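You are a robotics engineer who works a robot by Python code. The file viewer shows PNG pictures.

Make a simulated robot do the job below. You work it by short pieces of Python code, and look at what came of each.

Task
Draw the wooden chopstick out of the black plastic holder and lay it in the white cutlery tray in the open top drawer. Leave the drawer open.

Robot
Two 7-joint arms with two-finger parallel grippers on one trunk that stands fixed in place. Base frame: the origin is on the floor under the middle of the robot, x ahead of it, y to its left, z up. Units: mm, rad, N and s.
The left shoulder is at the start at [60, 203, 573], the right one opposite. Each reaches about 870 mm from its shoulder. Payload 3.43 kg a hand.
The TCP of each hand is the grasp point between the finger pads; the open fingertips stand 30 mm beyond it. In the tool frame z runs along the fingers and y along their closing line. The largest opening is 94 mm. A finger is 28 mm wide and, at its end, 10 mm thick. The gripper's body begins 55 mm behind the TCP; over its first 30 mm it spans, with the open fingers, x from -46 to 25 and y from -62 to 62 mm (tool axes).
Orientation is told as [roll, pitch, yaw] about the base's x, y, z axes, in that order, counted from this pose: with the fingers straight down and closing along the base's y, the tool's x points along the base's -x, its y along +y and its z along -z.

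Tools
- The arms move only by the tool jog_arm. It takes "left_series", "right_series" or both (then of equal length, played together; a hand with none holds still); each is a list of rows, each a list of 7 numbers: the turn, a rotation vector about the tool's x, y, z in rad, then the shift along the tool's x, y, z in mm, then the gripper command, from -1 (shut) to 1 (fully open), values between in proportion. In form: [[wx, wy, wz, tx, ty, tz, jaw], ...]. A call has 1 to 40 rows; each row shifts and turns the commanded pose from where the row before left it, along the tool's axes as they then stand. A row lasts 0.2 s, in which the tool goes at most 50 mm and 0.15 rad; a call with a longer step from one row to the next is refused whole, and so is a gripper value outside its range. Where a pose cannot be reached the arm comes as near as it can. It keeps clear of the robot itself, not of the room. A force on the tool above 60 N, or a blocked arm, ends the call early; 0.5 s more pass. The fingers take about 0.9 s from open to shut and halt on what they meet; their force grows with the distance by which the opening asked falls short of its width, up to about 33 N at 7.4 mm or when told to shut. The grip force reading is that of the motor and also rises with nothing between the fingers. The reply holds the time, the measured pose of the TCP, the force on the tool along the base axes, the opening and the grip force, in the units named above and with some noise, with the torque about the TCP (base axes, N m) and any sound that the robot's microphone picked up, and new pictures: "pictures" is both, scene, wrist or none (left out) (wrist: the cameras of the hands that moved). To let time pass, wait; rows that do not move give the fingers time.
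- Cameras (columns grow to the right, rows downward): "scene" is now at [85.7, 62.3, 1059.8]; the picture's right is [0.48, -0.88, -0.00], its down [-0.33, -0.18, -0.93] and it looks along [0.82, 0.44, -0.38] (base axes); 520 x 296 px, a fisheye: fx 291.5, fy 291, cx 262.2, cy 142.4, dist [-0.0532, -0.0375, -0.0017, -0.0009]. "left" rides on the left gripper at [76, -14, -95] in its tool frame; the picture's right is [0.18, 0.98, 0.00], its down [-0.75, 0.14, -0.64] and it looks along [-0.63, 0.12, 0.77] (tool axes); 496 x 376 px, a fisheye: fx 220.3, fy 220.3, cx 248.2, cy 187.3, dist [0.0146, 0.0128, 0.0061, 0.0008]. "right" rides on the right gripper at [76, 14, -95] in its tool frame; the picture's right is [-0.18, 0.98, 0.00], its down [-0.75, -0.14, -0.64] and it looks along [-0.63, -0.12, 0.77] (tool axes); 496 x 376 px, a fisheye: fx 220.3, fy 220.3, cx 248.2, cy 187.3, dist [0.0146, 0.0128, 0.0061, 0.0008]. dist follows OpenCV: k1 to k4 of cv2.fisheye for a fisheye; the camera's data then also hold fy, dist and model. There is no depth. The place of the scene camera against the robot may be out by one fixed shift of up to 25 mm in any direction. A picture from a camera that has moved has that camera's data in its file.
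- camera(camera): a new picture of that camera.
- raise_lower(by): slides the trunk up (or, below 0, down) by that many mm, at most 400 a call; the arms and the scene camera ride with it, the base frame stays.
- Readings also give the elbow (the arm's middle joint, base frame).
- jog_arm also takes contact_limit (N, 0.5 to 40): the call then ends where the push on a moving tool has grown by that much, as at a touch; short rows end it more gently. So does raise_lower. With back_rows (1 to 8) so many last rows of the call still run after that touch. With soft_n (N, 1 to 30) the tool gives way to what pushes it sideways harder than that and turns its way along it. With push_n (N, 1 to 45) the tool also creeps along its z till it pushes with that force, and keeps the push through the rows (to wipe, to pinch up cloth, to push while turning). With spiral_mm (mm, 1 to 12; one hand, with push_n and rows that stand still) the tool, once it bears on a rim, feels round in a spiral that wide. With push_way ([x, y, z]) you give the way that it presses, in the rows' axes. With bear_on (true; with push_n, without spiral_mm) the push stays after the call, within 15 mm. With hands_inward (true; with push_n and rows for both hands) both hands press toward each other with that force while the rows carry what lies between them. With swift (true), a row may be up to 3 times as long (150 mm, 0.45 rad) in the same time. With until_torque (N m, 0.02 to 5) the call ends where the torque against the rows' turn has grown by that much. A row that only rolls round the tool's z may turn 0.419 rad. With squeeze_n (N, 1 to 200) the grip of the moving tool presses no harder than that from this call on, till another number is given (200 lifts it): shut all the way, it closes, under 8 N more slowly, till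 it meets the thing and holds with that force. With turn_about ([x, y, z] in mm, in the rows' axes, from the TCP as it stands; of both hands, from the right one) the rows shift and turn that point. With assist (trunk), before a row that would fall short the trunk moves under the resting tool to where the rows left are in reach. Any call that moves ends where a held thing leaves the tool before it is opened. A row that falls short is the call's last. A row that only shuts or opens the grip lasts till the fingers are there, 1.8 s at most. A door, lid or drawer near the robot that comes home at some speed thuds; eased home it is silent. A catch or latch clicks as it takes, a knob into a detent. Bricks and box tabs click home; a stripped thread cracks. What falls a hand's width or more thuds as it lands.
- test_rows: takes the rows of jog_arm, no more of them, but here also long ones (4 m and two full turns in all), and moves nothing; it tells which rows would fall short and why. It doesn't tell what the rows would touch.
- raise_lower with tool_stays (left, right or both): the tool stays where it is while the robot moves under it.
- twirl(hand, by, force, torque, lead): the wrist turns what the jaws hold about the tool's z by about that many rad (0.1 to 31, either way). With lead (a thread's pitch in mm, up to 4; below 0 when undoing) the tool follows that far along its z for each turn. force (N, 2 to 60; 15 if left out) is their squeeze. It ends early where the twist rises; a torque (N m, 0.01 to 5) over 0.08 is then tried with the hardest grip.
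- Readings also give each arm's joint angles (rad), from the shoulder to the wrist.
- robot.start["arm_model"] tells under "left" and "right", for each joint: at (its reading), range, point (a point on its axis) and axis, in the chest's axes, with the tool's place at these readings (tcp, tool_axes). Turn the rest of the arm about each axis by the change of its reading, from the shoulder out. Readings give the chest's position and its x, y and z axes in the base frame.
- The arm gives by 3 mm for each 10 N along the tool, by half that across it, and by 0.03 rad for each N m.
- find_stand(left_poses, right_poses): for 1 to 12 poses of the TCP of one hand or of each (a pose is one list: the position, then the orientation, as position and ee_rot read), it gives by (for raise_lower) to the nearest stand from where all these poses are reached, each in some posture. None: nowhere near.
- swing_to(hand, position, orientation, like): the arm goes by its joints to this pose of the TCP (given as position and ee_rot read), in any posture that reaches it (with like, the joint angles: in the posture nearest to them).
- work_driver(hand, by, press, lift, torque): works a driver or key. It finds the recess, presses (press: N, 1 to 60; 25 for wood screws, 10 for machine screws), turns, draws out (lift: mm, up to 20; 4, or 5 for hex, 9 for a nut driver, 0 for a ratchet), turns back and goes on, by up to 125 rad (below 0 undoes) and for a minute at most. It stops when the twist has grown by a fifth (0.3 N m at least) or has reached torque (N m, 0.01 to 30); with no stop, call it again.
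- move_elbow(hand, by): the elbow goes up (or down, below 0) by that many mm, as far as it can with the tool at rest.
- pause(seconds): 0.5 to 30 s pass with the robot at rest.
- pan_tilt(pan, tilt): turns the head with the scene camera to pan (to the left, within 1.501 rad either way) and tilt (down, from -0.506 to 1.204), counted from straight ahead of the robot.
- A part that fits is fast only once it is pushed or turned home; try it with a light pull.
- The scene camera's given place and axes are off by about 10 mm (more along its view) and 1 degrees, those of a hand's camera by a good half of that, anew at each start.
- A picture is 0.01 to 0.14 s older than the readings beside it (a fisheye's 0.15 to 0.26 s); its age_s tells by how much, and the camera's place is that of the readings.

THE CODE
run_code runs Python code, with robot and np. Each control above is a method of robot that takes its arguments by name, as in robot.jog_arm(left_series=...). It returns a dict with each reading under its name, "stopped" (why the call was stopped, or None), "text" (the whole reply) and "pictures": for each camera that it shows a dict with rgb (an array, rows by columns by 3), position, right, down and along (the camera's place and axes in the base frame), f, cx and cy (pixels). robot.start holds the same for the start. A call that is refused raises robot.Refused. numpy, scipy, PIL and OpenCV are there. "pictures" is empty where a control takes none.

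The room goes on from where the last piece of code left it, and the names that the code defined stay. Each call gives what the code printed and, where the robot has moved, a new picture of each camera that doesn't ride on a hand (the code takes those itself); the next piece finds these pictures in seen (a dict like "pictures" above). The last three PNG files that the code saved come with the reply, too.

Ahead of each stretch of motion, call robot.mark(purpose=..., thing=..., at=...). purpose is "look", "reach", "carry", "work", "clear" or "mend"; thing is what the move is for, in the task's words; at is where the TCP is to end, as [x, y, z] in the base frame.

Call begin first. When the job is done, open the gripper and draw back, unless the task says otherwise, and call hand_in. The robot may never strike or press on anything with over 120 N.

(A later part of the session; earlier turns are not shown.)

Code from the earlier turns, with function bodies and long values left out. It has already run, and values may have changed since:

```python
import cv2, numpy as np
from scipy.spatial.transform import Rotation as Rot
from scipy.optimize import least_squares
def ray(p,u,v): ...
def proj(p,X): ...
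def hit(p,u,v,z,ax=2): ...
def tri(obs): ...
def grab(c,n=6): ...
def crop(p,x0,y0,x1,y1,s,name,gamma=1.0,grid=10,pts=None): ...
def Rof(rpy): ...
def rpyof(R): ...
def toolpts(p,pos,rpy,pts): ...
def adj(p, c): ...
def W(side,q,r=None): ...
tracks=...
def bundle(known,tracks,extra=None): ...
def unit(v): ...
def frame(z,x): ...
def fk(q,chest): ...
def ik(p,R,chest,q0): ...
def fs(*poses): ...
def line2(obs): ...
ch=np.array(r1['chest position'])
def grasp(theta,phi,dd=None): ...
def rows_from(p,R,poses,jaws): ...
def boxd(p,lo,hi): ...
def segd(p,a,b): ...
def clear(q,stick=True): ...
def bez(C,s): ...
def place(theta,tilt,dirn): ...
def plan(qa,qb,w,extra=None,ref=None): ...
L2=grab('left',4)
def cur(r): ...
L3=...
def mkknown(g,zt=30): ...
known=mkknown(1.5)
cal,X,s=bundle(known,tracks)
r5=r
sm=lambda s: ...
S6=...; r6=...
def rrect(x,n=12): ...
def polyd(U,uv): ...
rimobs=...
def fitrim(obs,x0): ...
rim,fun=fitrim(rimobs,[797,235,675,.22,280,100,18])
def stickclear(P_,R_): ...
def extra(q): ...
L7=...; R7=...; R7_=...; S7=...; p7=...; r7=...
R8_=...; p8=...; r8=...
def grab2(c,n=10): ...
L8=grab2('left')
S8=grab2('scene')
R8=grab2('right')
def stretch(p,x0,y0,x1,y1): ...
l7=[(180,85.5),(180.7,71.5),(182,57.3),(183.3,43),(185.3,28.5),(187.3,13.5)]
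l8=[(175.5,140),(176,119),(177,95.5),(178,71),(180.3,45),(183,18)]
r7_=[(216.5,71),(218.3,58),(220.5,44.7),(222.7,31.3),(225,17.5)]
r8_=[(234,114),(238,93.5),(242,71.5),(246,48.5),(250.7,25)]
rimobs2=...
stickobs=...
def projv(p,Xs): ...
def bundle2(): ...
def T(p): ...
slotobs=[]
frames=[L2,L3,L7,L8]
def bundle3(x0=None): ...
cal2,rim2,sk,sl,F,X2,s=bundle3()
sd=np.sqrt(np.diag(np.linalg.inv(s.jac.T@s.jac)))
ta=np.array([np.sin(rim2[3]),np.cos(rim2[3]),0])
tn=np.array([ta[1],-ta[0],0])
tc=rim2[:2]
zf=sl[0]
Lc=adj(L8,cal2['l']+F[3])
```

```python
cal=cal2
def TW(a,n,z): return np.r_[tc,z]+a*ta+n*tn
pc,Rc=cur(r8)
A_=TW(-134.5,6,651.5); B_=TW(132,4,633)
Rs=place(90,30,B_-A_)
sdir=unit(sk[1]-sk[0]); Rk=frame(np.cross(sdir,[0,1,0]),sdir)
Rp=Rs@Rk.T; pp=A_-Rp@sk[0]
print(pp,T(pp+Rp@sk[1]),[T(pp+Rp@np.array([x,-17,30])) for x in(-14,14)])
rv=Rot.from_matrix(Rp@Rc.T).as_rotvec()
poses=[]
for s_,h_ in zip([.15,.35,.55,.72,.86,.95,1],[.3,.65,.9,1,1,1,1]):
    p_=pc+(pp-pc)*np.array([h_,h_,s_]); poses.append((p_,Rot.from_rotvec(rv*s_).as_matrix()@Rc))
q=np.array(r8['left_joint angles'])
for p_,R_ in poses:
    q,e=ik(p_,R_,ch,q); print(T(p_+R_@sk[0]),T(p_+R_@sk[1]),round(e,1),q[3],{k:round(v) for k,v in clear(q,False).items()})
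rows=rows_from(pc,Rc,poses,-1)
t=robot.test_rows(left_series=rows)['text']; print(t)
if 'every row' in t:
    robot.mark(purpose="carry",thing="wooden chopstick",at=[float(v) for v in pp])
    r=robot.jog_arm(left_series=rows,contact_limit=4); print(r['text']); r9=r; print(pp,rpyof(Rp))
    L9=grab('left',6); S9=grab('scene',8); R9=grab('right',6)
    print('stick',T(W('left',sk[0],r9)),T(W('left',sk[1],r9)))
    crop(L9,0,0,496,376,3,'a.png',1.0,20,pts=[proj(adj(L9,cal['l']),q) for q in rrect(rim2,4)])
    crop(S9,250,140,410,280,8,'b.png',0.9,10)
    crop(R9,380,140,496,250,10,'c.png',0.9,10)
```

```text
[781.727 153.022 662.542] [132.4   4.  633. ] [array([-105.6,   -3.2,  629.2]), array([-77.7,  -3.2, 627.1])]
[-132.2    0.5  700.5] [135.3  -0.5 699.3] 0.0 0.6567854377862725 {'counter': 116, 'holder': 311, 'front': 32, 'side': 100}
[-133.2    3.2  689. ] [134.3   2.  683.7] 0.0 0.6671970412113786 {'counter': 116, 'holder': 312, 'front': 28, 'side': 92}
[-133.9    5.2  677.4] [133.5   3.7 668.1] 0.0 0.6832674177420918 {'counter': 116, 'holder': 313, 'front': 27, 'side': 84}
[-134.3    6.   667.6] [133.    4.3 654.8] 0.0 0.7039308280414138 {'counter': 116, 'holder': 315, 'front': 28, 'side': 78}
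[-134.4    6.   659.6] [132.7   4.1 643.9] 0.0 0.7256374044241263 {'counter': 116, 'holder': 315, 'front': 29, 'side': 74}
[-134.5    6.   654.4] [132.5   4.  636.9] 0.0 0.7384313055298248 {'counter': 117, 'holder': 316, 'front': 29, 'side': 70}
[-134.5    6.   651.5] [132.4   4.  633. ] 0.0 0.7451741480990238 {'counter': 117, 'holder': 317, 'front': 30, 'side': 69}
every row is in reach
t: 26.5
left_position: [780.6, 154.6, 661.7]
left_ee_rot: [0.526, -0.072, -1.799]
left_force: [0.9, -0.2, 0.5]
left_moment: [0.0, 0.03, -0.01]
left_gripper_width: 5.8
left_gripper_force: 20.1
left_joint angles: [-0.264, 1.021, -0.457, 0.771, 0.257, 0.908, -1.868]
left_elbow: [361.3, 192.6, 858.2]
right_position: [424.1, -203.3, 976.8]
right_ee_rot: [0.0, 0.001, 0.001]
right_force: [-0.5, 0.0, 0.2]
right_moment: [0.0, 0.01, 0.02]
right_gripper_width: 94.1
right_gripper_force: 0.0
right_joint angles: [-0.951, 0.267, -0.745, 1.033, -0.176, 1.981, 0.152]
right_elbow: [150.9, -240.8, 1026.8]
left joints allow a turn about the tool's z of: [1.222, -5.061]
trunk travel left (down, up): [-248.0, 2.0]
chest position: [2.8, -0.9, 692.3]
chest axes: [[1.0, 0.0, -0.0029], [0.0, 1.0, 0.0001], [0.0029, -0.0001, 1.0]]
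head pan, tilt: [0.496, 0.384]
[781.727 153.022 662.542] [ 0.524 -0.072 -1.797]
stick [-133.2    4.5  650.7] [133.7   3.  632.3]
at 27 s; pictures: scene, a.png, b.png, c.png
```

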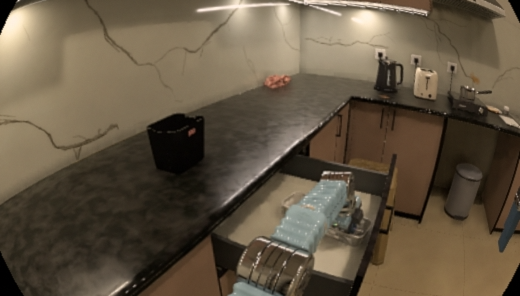

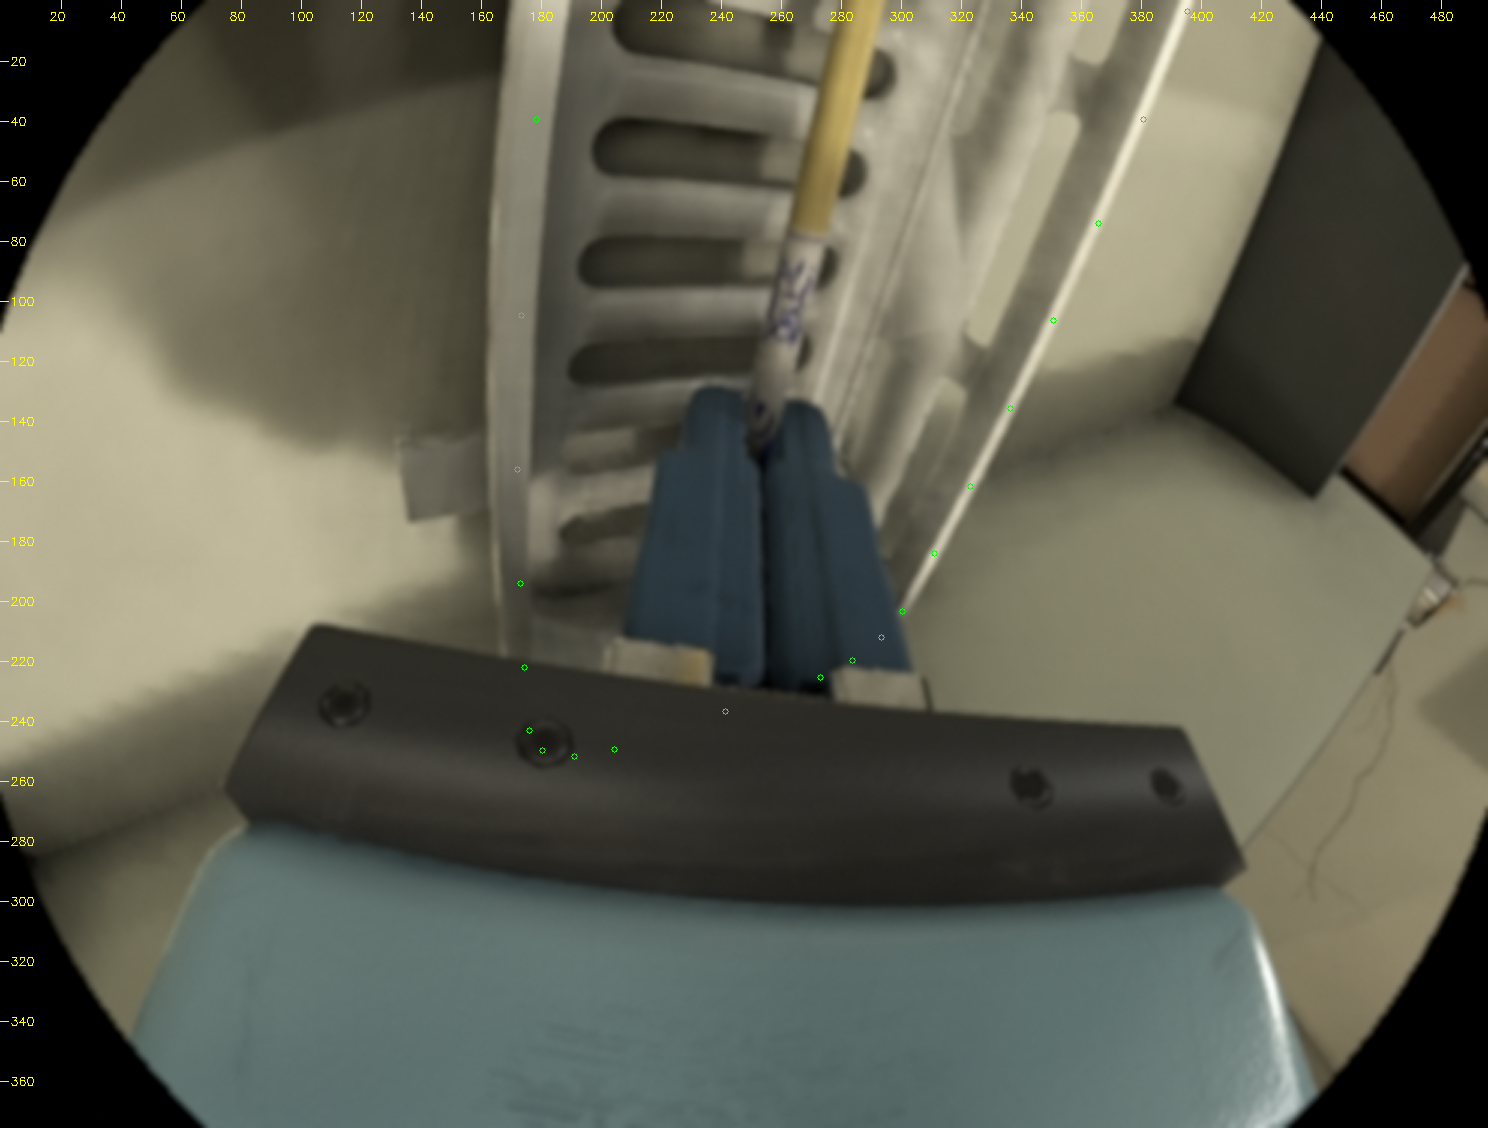

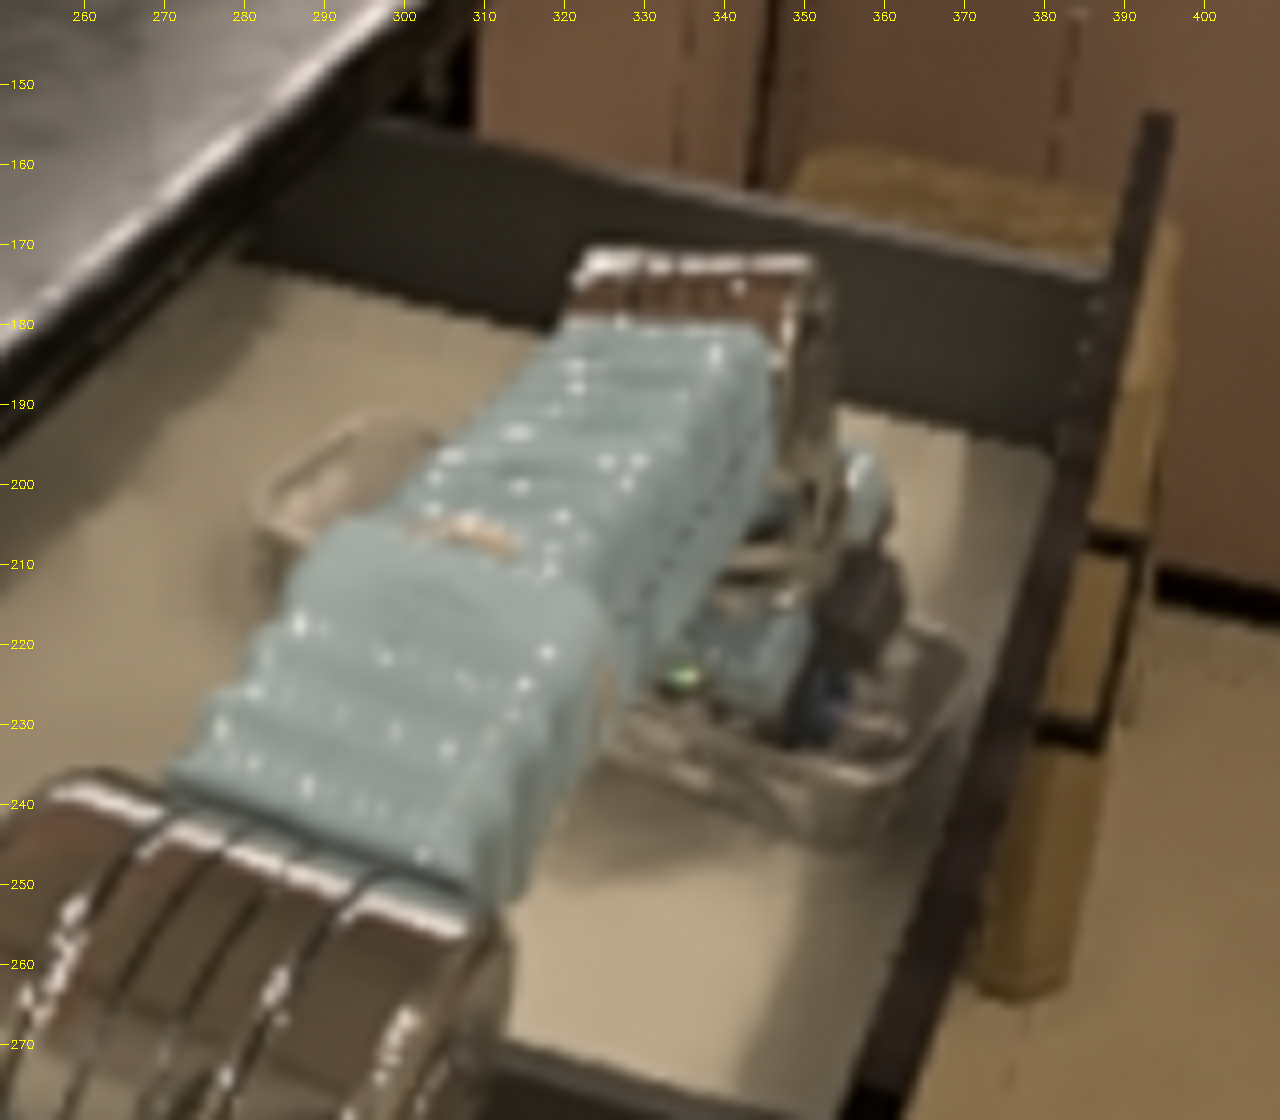

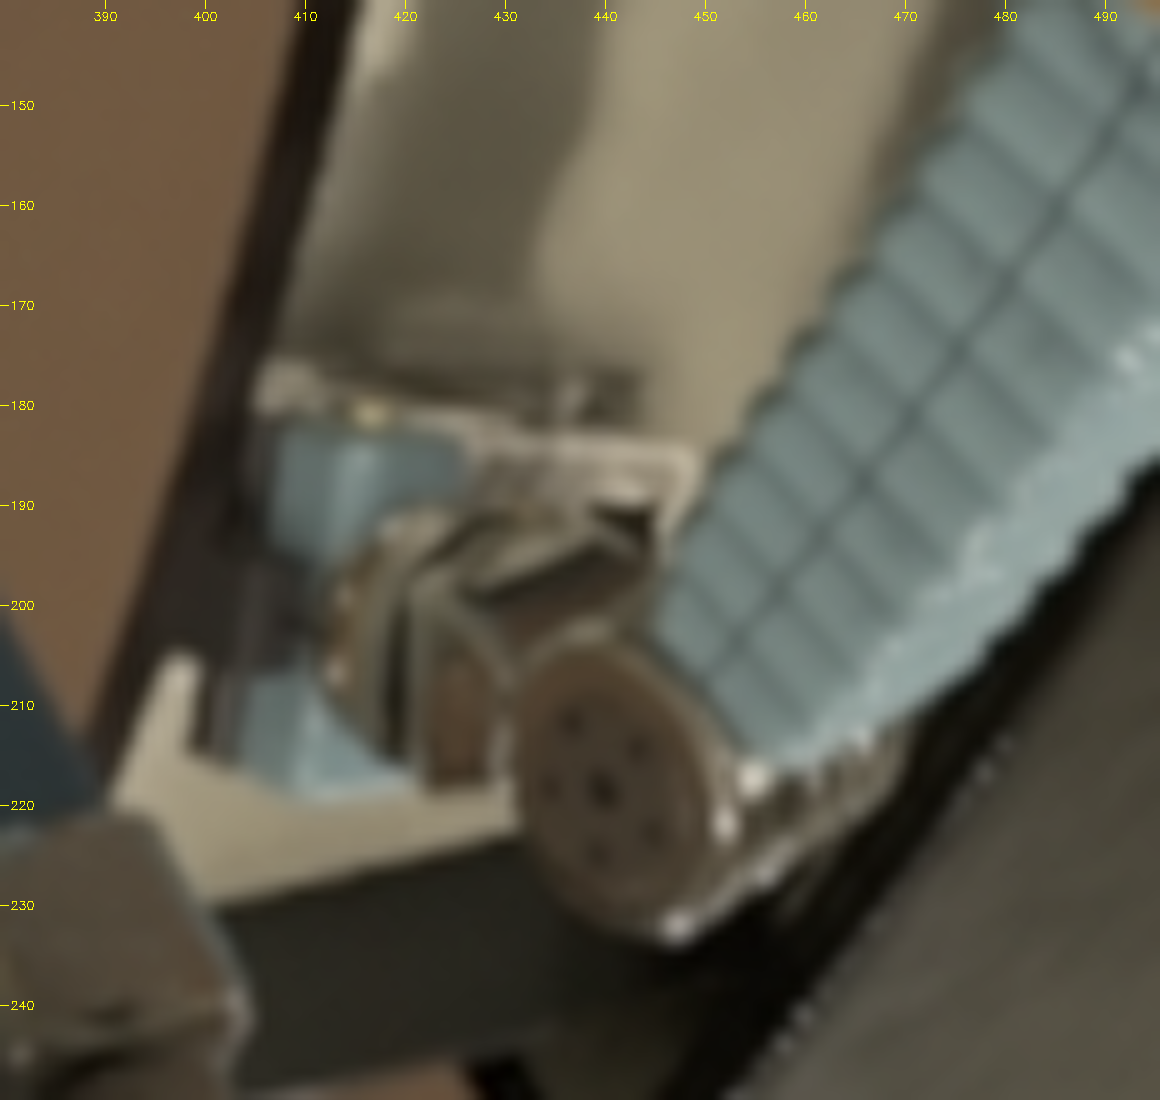

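```python
pc,Rc=cur(r9)
pup=pc-70*Rc[:,2]+np.array([0,0,15])
robot.mark(purpose="clear",thing="wooden chopstick",at=[float(v) for v in pup])
ps=[pc+[0,0,1],pc+[0,0,2],pc+[0,0,2],pc+[0,0,2]]+[pc+[0,0,2]+(pup-pc-[0,0,2])*s_ for s_ in (.05,.13,.25,.42,.63,.84,1)]
rows=rows_from(pc,Rc,[(p_,Rc) for p_ in ps],[-.68]*11)
t=robot.test_rows(left_series=rows)['text']; print(t)
if 'every row' in t:
    r=robot.jog_arm(left_series=rows); print(r['text']); r10=r
    L10=grab('left',6); S10=grab('scene',8); R10=grab('right',6)
    crop(L10,0,0,496,376,3,'a.png',1.0,20,pts=[proj(adj(L10,cal['l']),q) for q in rrect(rim2,4)])
    crop(S10,250,140,410,280,8,'b.png',0.9,10)
    crop(R10,380,140,496,250,10,'c.png',0.9,10)
```

```text
every row is in reach
t: 29.2
left_position: [751.7, 165.7, 734.7]
left_ee_rot: [0.519, -0.08, -1.8]
left_force: [0.1, -0.1, -1.0]
left_moment: [0.0, -0.02, 0.02]
left_gripper_width: 14.6
left_gripper_force: 0.1
left_joint angles: [-0.314, 0.869, -0.466, 0.833, 0.215, 1.011, -1.848]
left_elbow: [330.1, 201.7, 904.6]
right_position: [424.3, -203.3, 976.7]
right_ee_rot: [0.0, 0.001, 0.001]
right_force: [-0.1, 0.9, -0.6]
right_moment: [0.0, 0.01, 0.03]
right_gripper_width: 94.1
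right_gripper_force: 0.0
right_joint angles: [-0.951, 0.267, -0.745, 1.031, -0.176, 1.981, 0.152]
right_elbow: [150.9, -240.8, 1026.8]
left joints allow a turn about the tool's z of: [1.222, -5.061]
trunk travel left (down, up): [-248.0, 2.0]
chest position: [2.8, -0.9, 692.3]
chest axes: [[1.0, 0.0, -0.0029], [0.0, 1.0, 0.0001], [0.0029, -0.0001, 1.0]]
head pan, tilt: [0.496, 0.384]
at 29 s; pictures: scene, a.png, b.png, c.png
```

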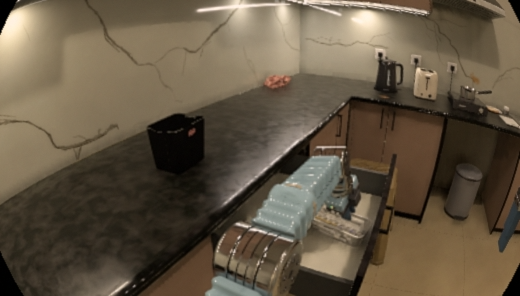

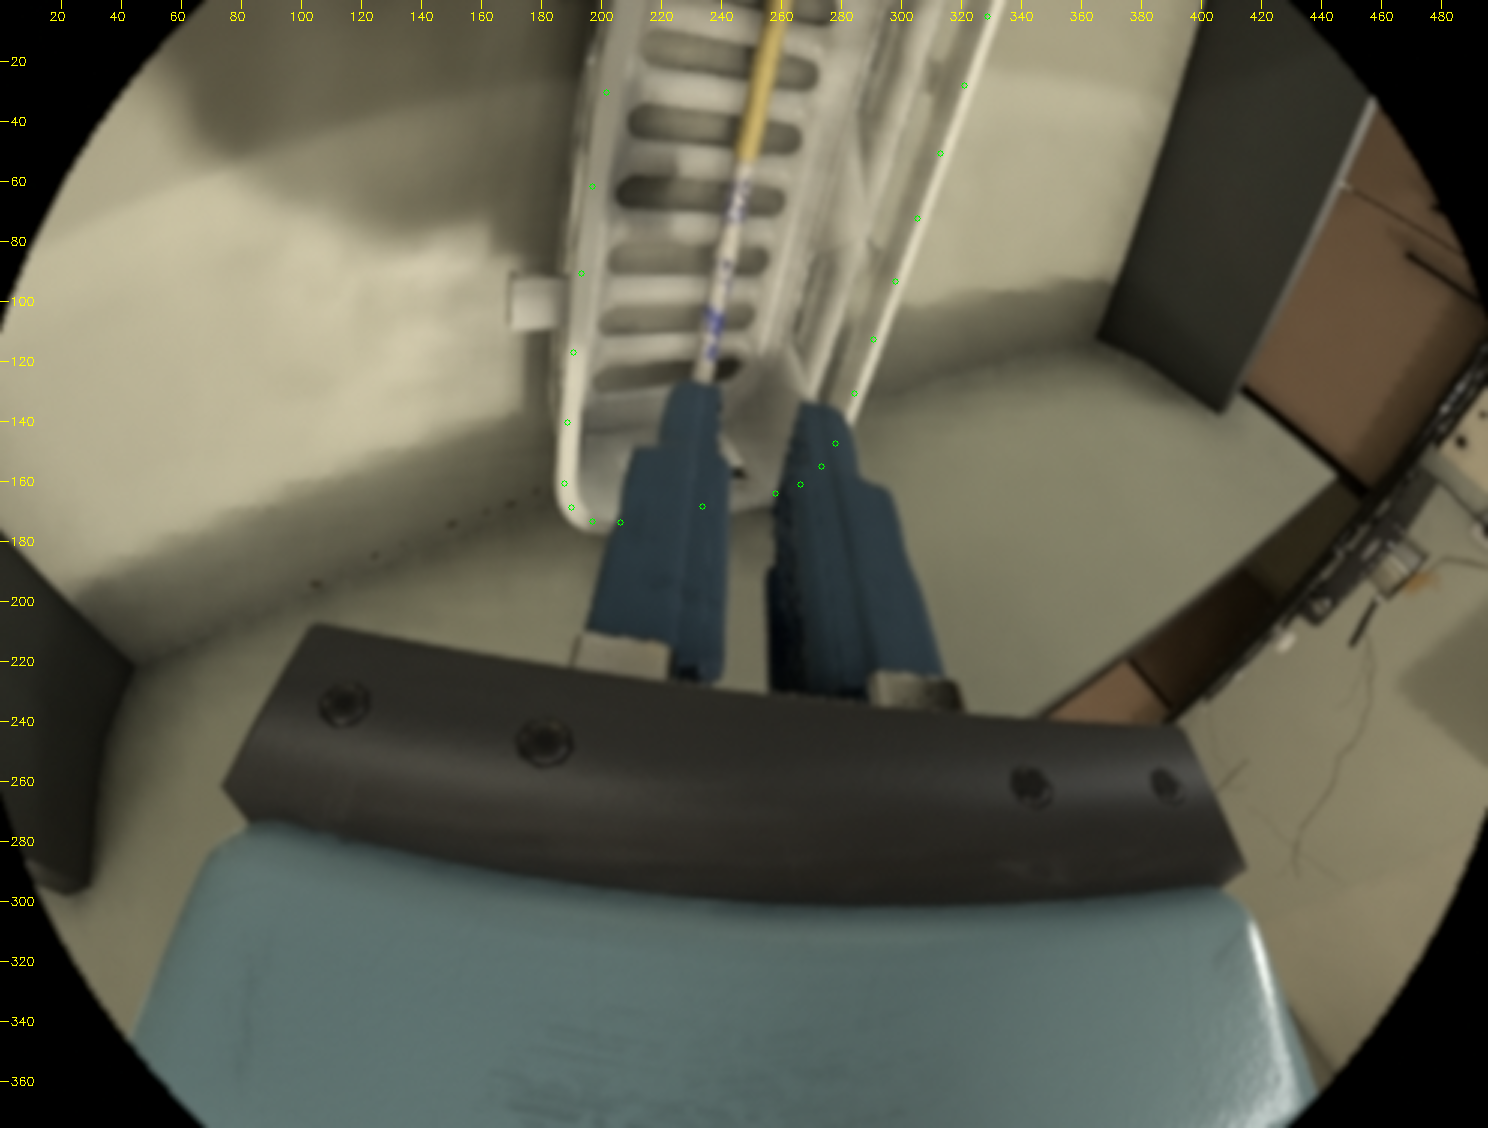

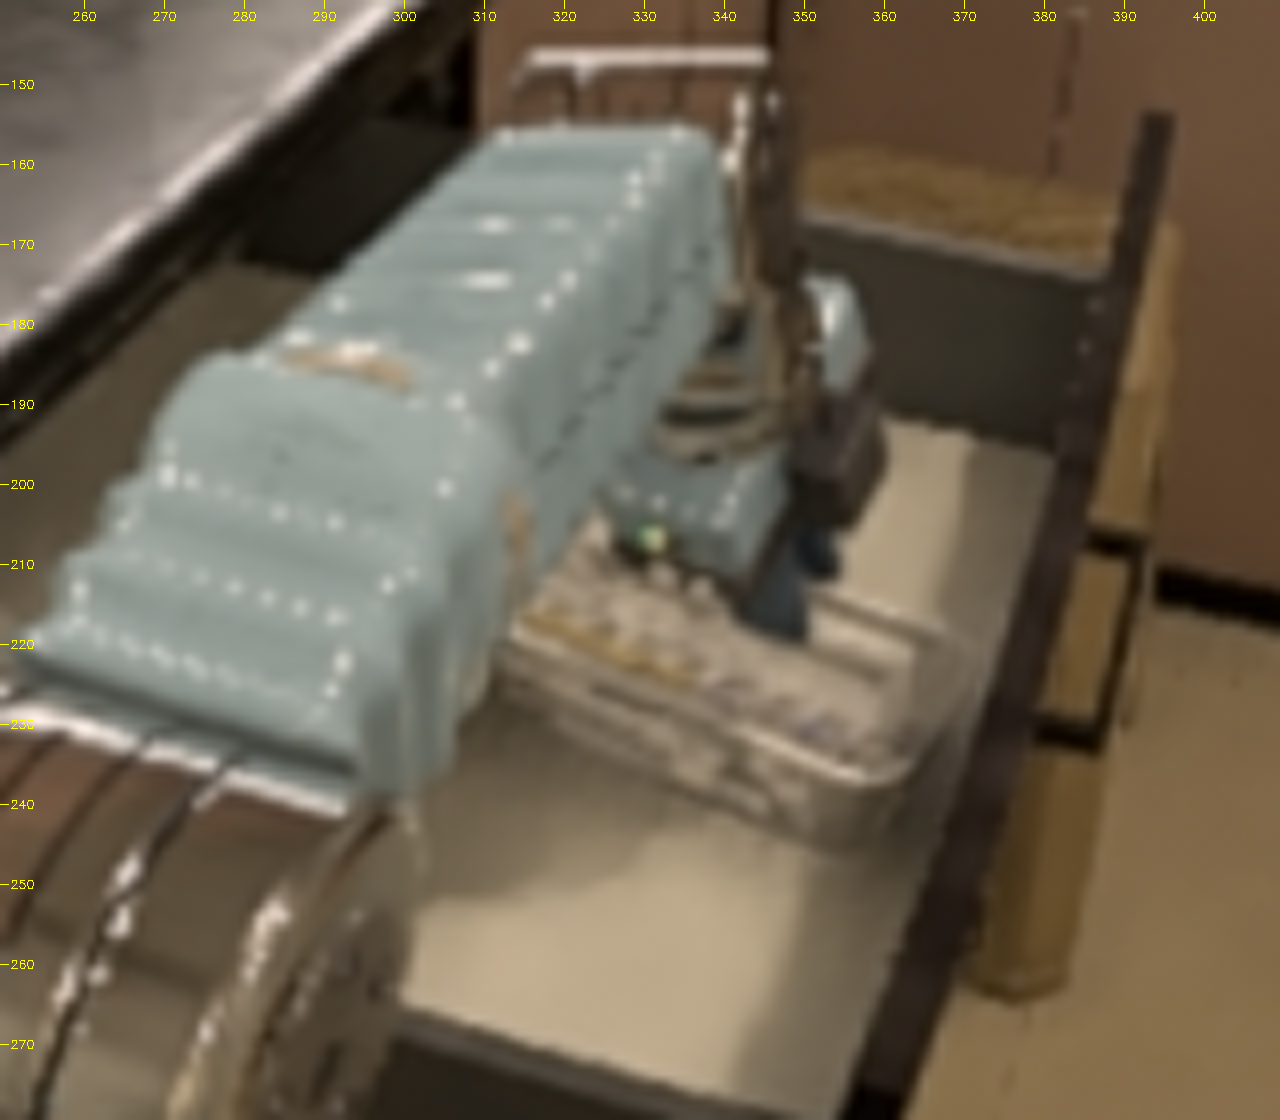

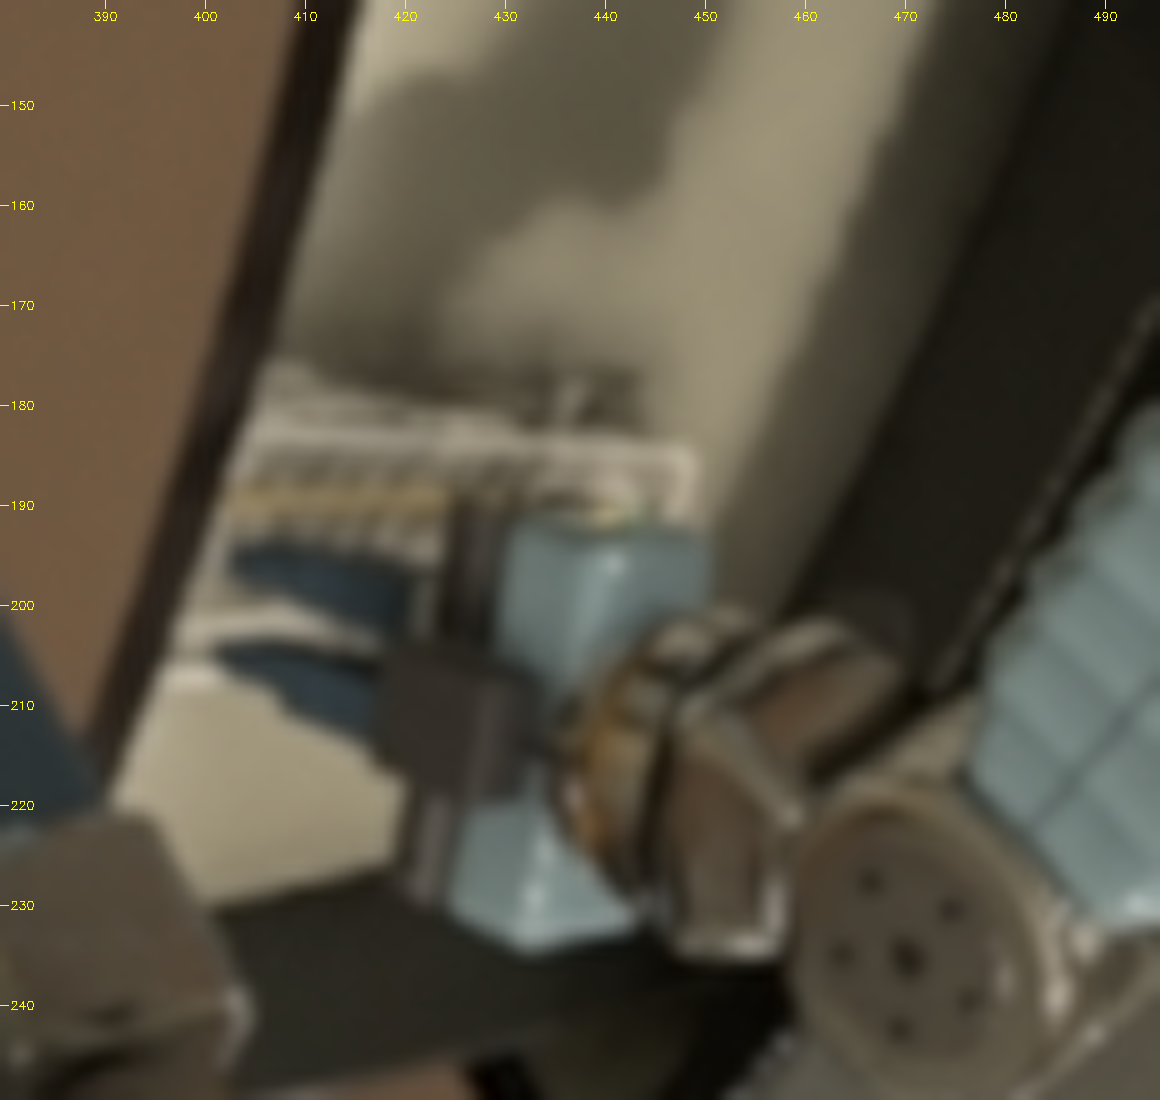

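```python
pc,Rc=cur(r10)
pe=np.array([665,290,905.]); Re=place(90,30,ta)
rv=Rot.from_matrix(Re@Rc.T).as_rotvec()
u=np.linspace(0,1,9)[1:]; ss=0.5*u+0.5*sm(u)
poses=[(pc+(pe-pc)*s_,Rot.from_rotvec(rv*s_).as_matrix()@Rc) for s_ in ss]
q=np.array(r10['left_joint angles']); m=1e9
for p_,R_ in poses:
    q,e=ik(p_,R_,ch,q); m=min(m,min(clear(q,False).values()))
rows=rows_from(pc,Rc,poses,np.interp(u,[0,.75],[-.68,1]))
t=robot.test_rows(left_series=rows)['text']; print(t,m)
if 'every row' in t and m>25:
    robot.mark(purpose="clear",thing="wooden chopstick",at=[float(v) for v in pe])
    r=robot.jog_arm(left_series=rows); print(r['text']); r11=r
    L11=grab('left',6); S11=grab('scene',8); R11=grab('right',6)
    crop(L11,130,0,350,240,5,'a.png',1.0,20,pts=[proj(adj(L11,cal['l']),q) for q in rrect(rim2,4)])
    crop(R11,380,140,496,250,10,'c.png',0.9,10)
```

```text
every row is in reach 66.19101535535941
t: 31.3
left_position: [662.8, 291.1, 905.8]
left_ee_rot: [0.53, 0.001, -1.794]
left_force: [-0.4, 0.4, 0.5]
left_moment: [-0.02, 0.01, -0.07]
left_gripper_width: 93.6
left_gripper_force: 0.2
left_joint angles: [-0.29, 0.579, -0.548, 0.716, 0.152, 1.367, -1.977]
left_elbow: [268.6, 255.7, 962.2]
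right_position: [424.2, -203.0, 976.8]
right_ee_rot: [0.0, 0.001, 0.001]
right_force: [-0.3, -0.7, 0.8]
right_moment: [-0.01, -0.01, 0.02]
right_gripper_width: 94.1
right_gripper_force: 0.0
right_joint angles: [-0.951, 0.267, -0.745, 1.035, -0.176, 1.977, 0.152]
right_elbow: [148.2, -237.3, 1024.9]
left joints allow a turn about the tool's z of: [1.047, -5.236]
trunk travel left (down, up): [-248.0, 2.0]
chest position: [2.5, -0.7, 692.8]
chest axes: [[1.0, 0.0, -0.0025], [0.0, 1.0, -0.0002], [0.0025, 0.0002, 1.0]]
head pan, tilt: [0.496, 0.384]
at 31 s; pictures: scene, a.png, c.png
```

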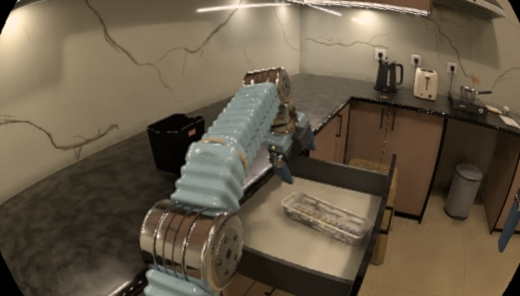

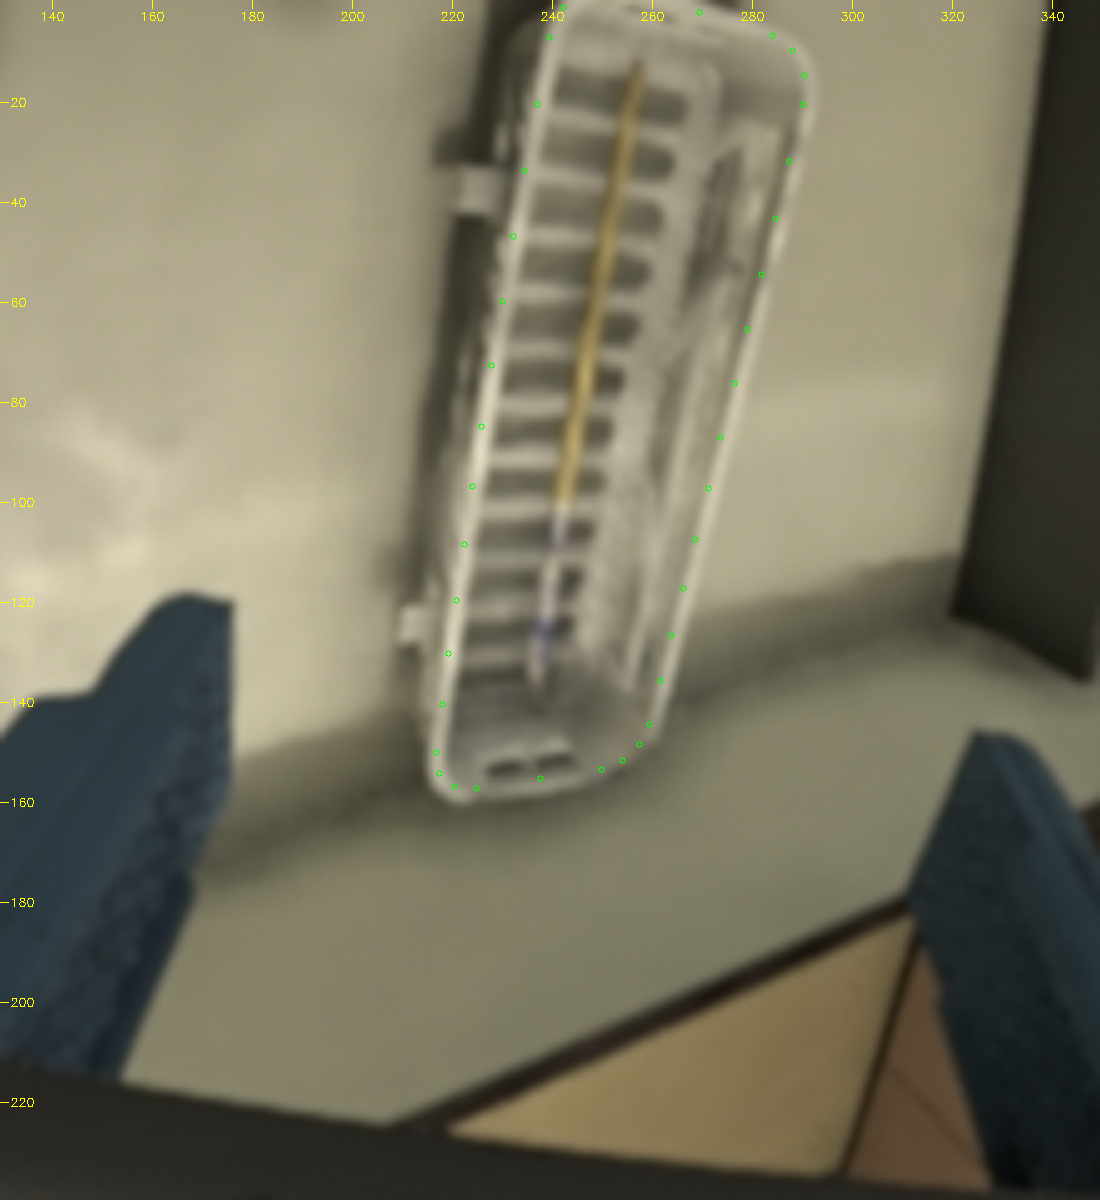

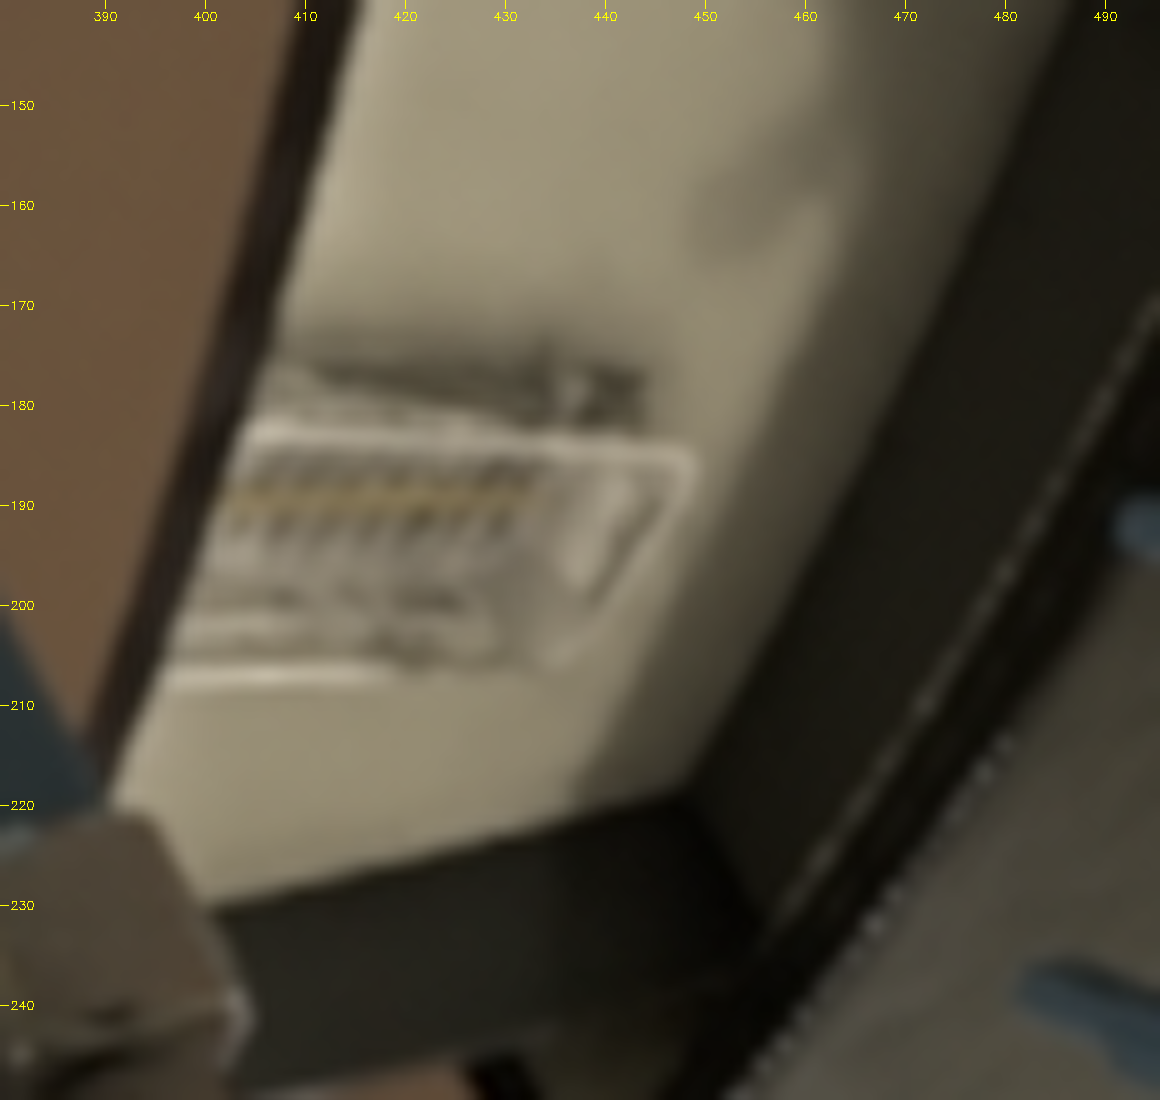

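Request:
hand_in()

```text
Handed in.
```

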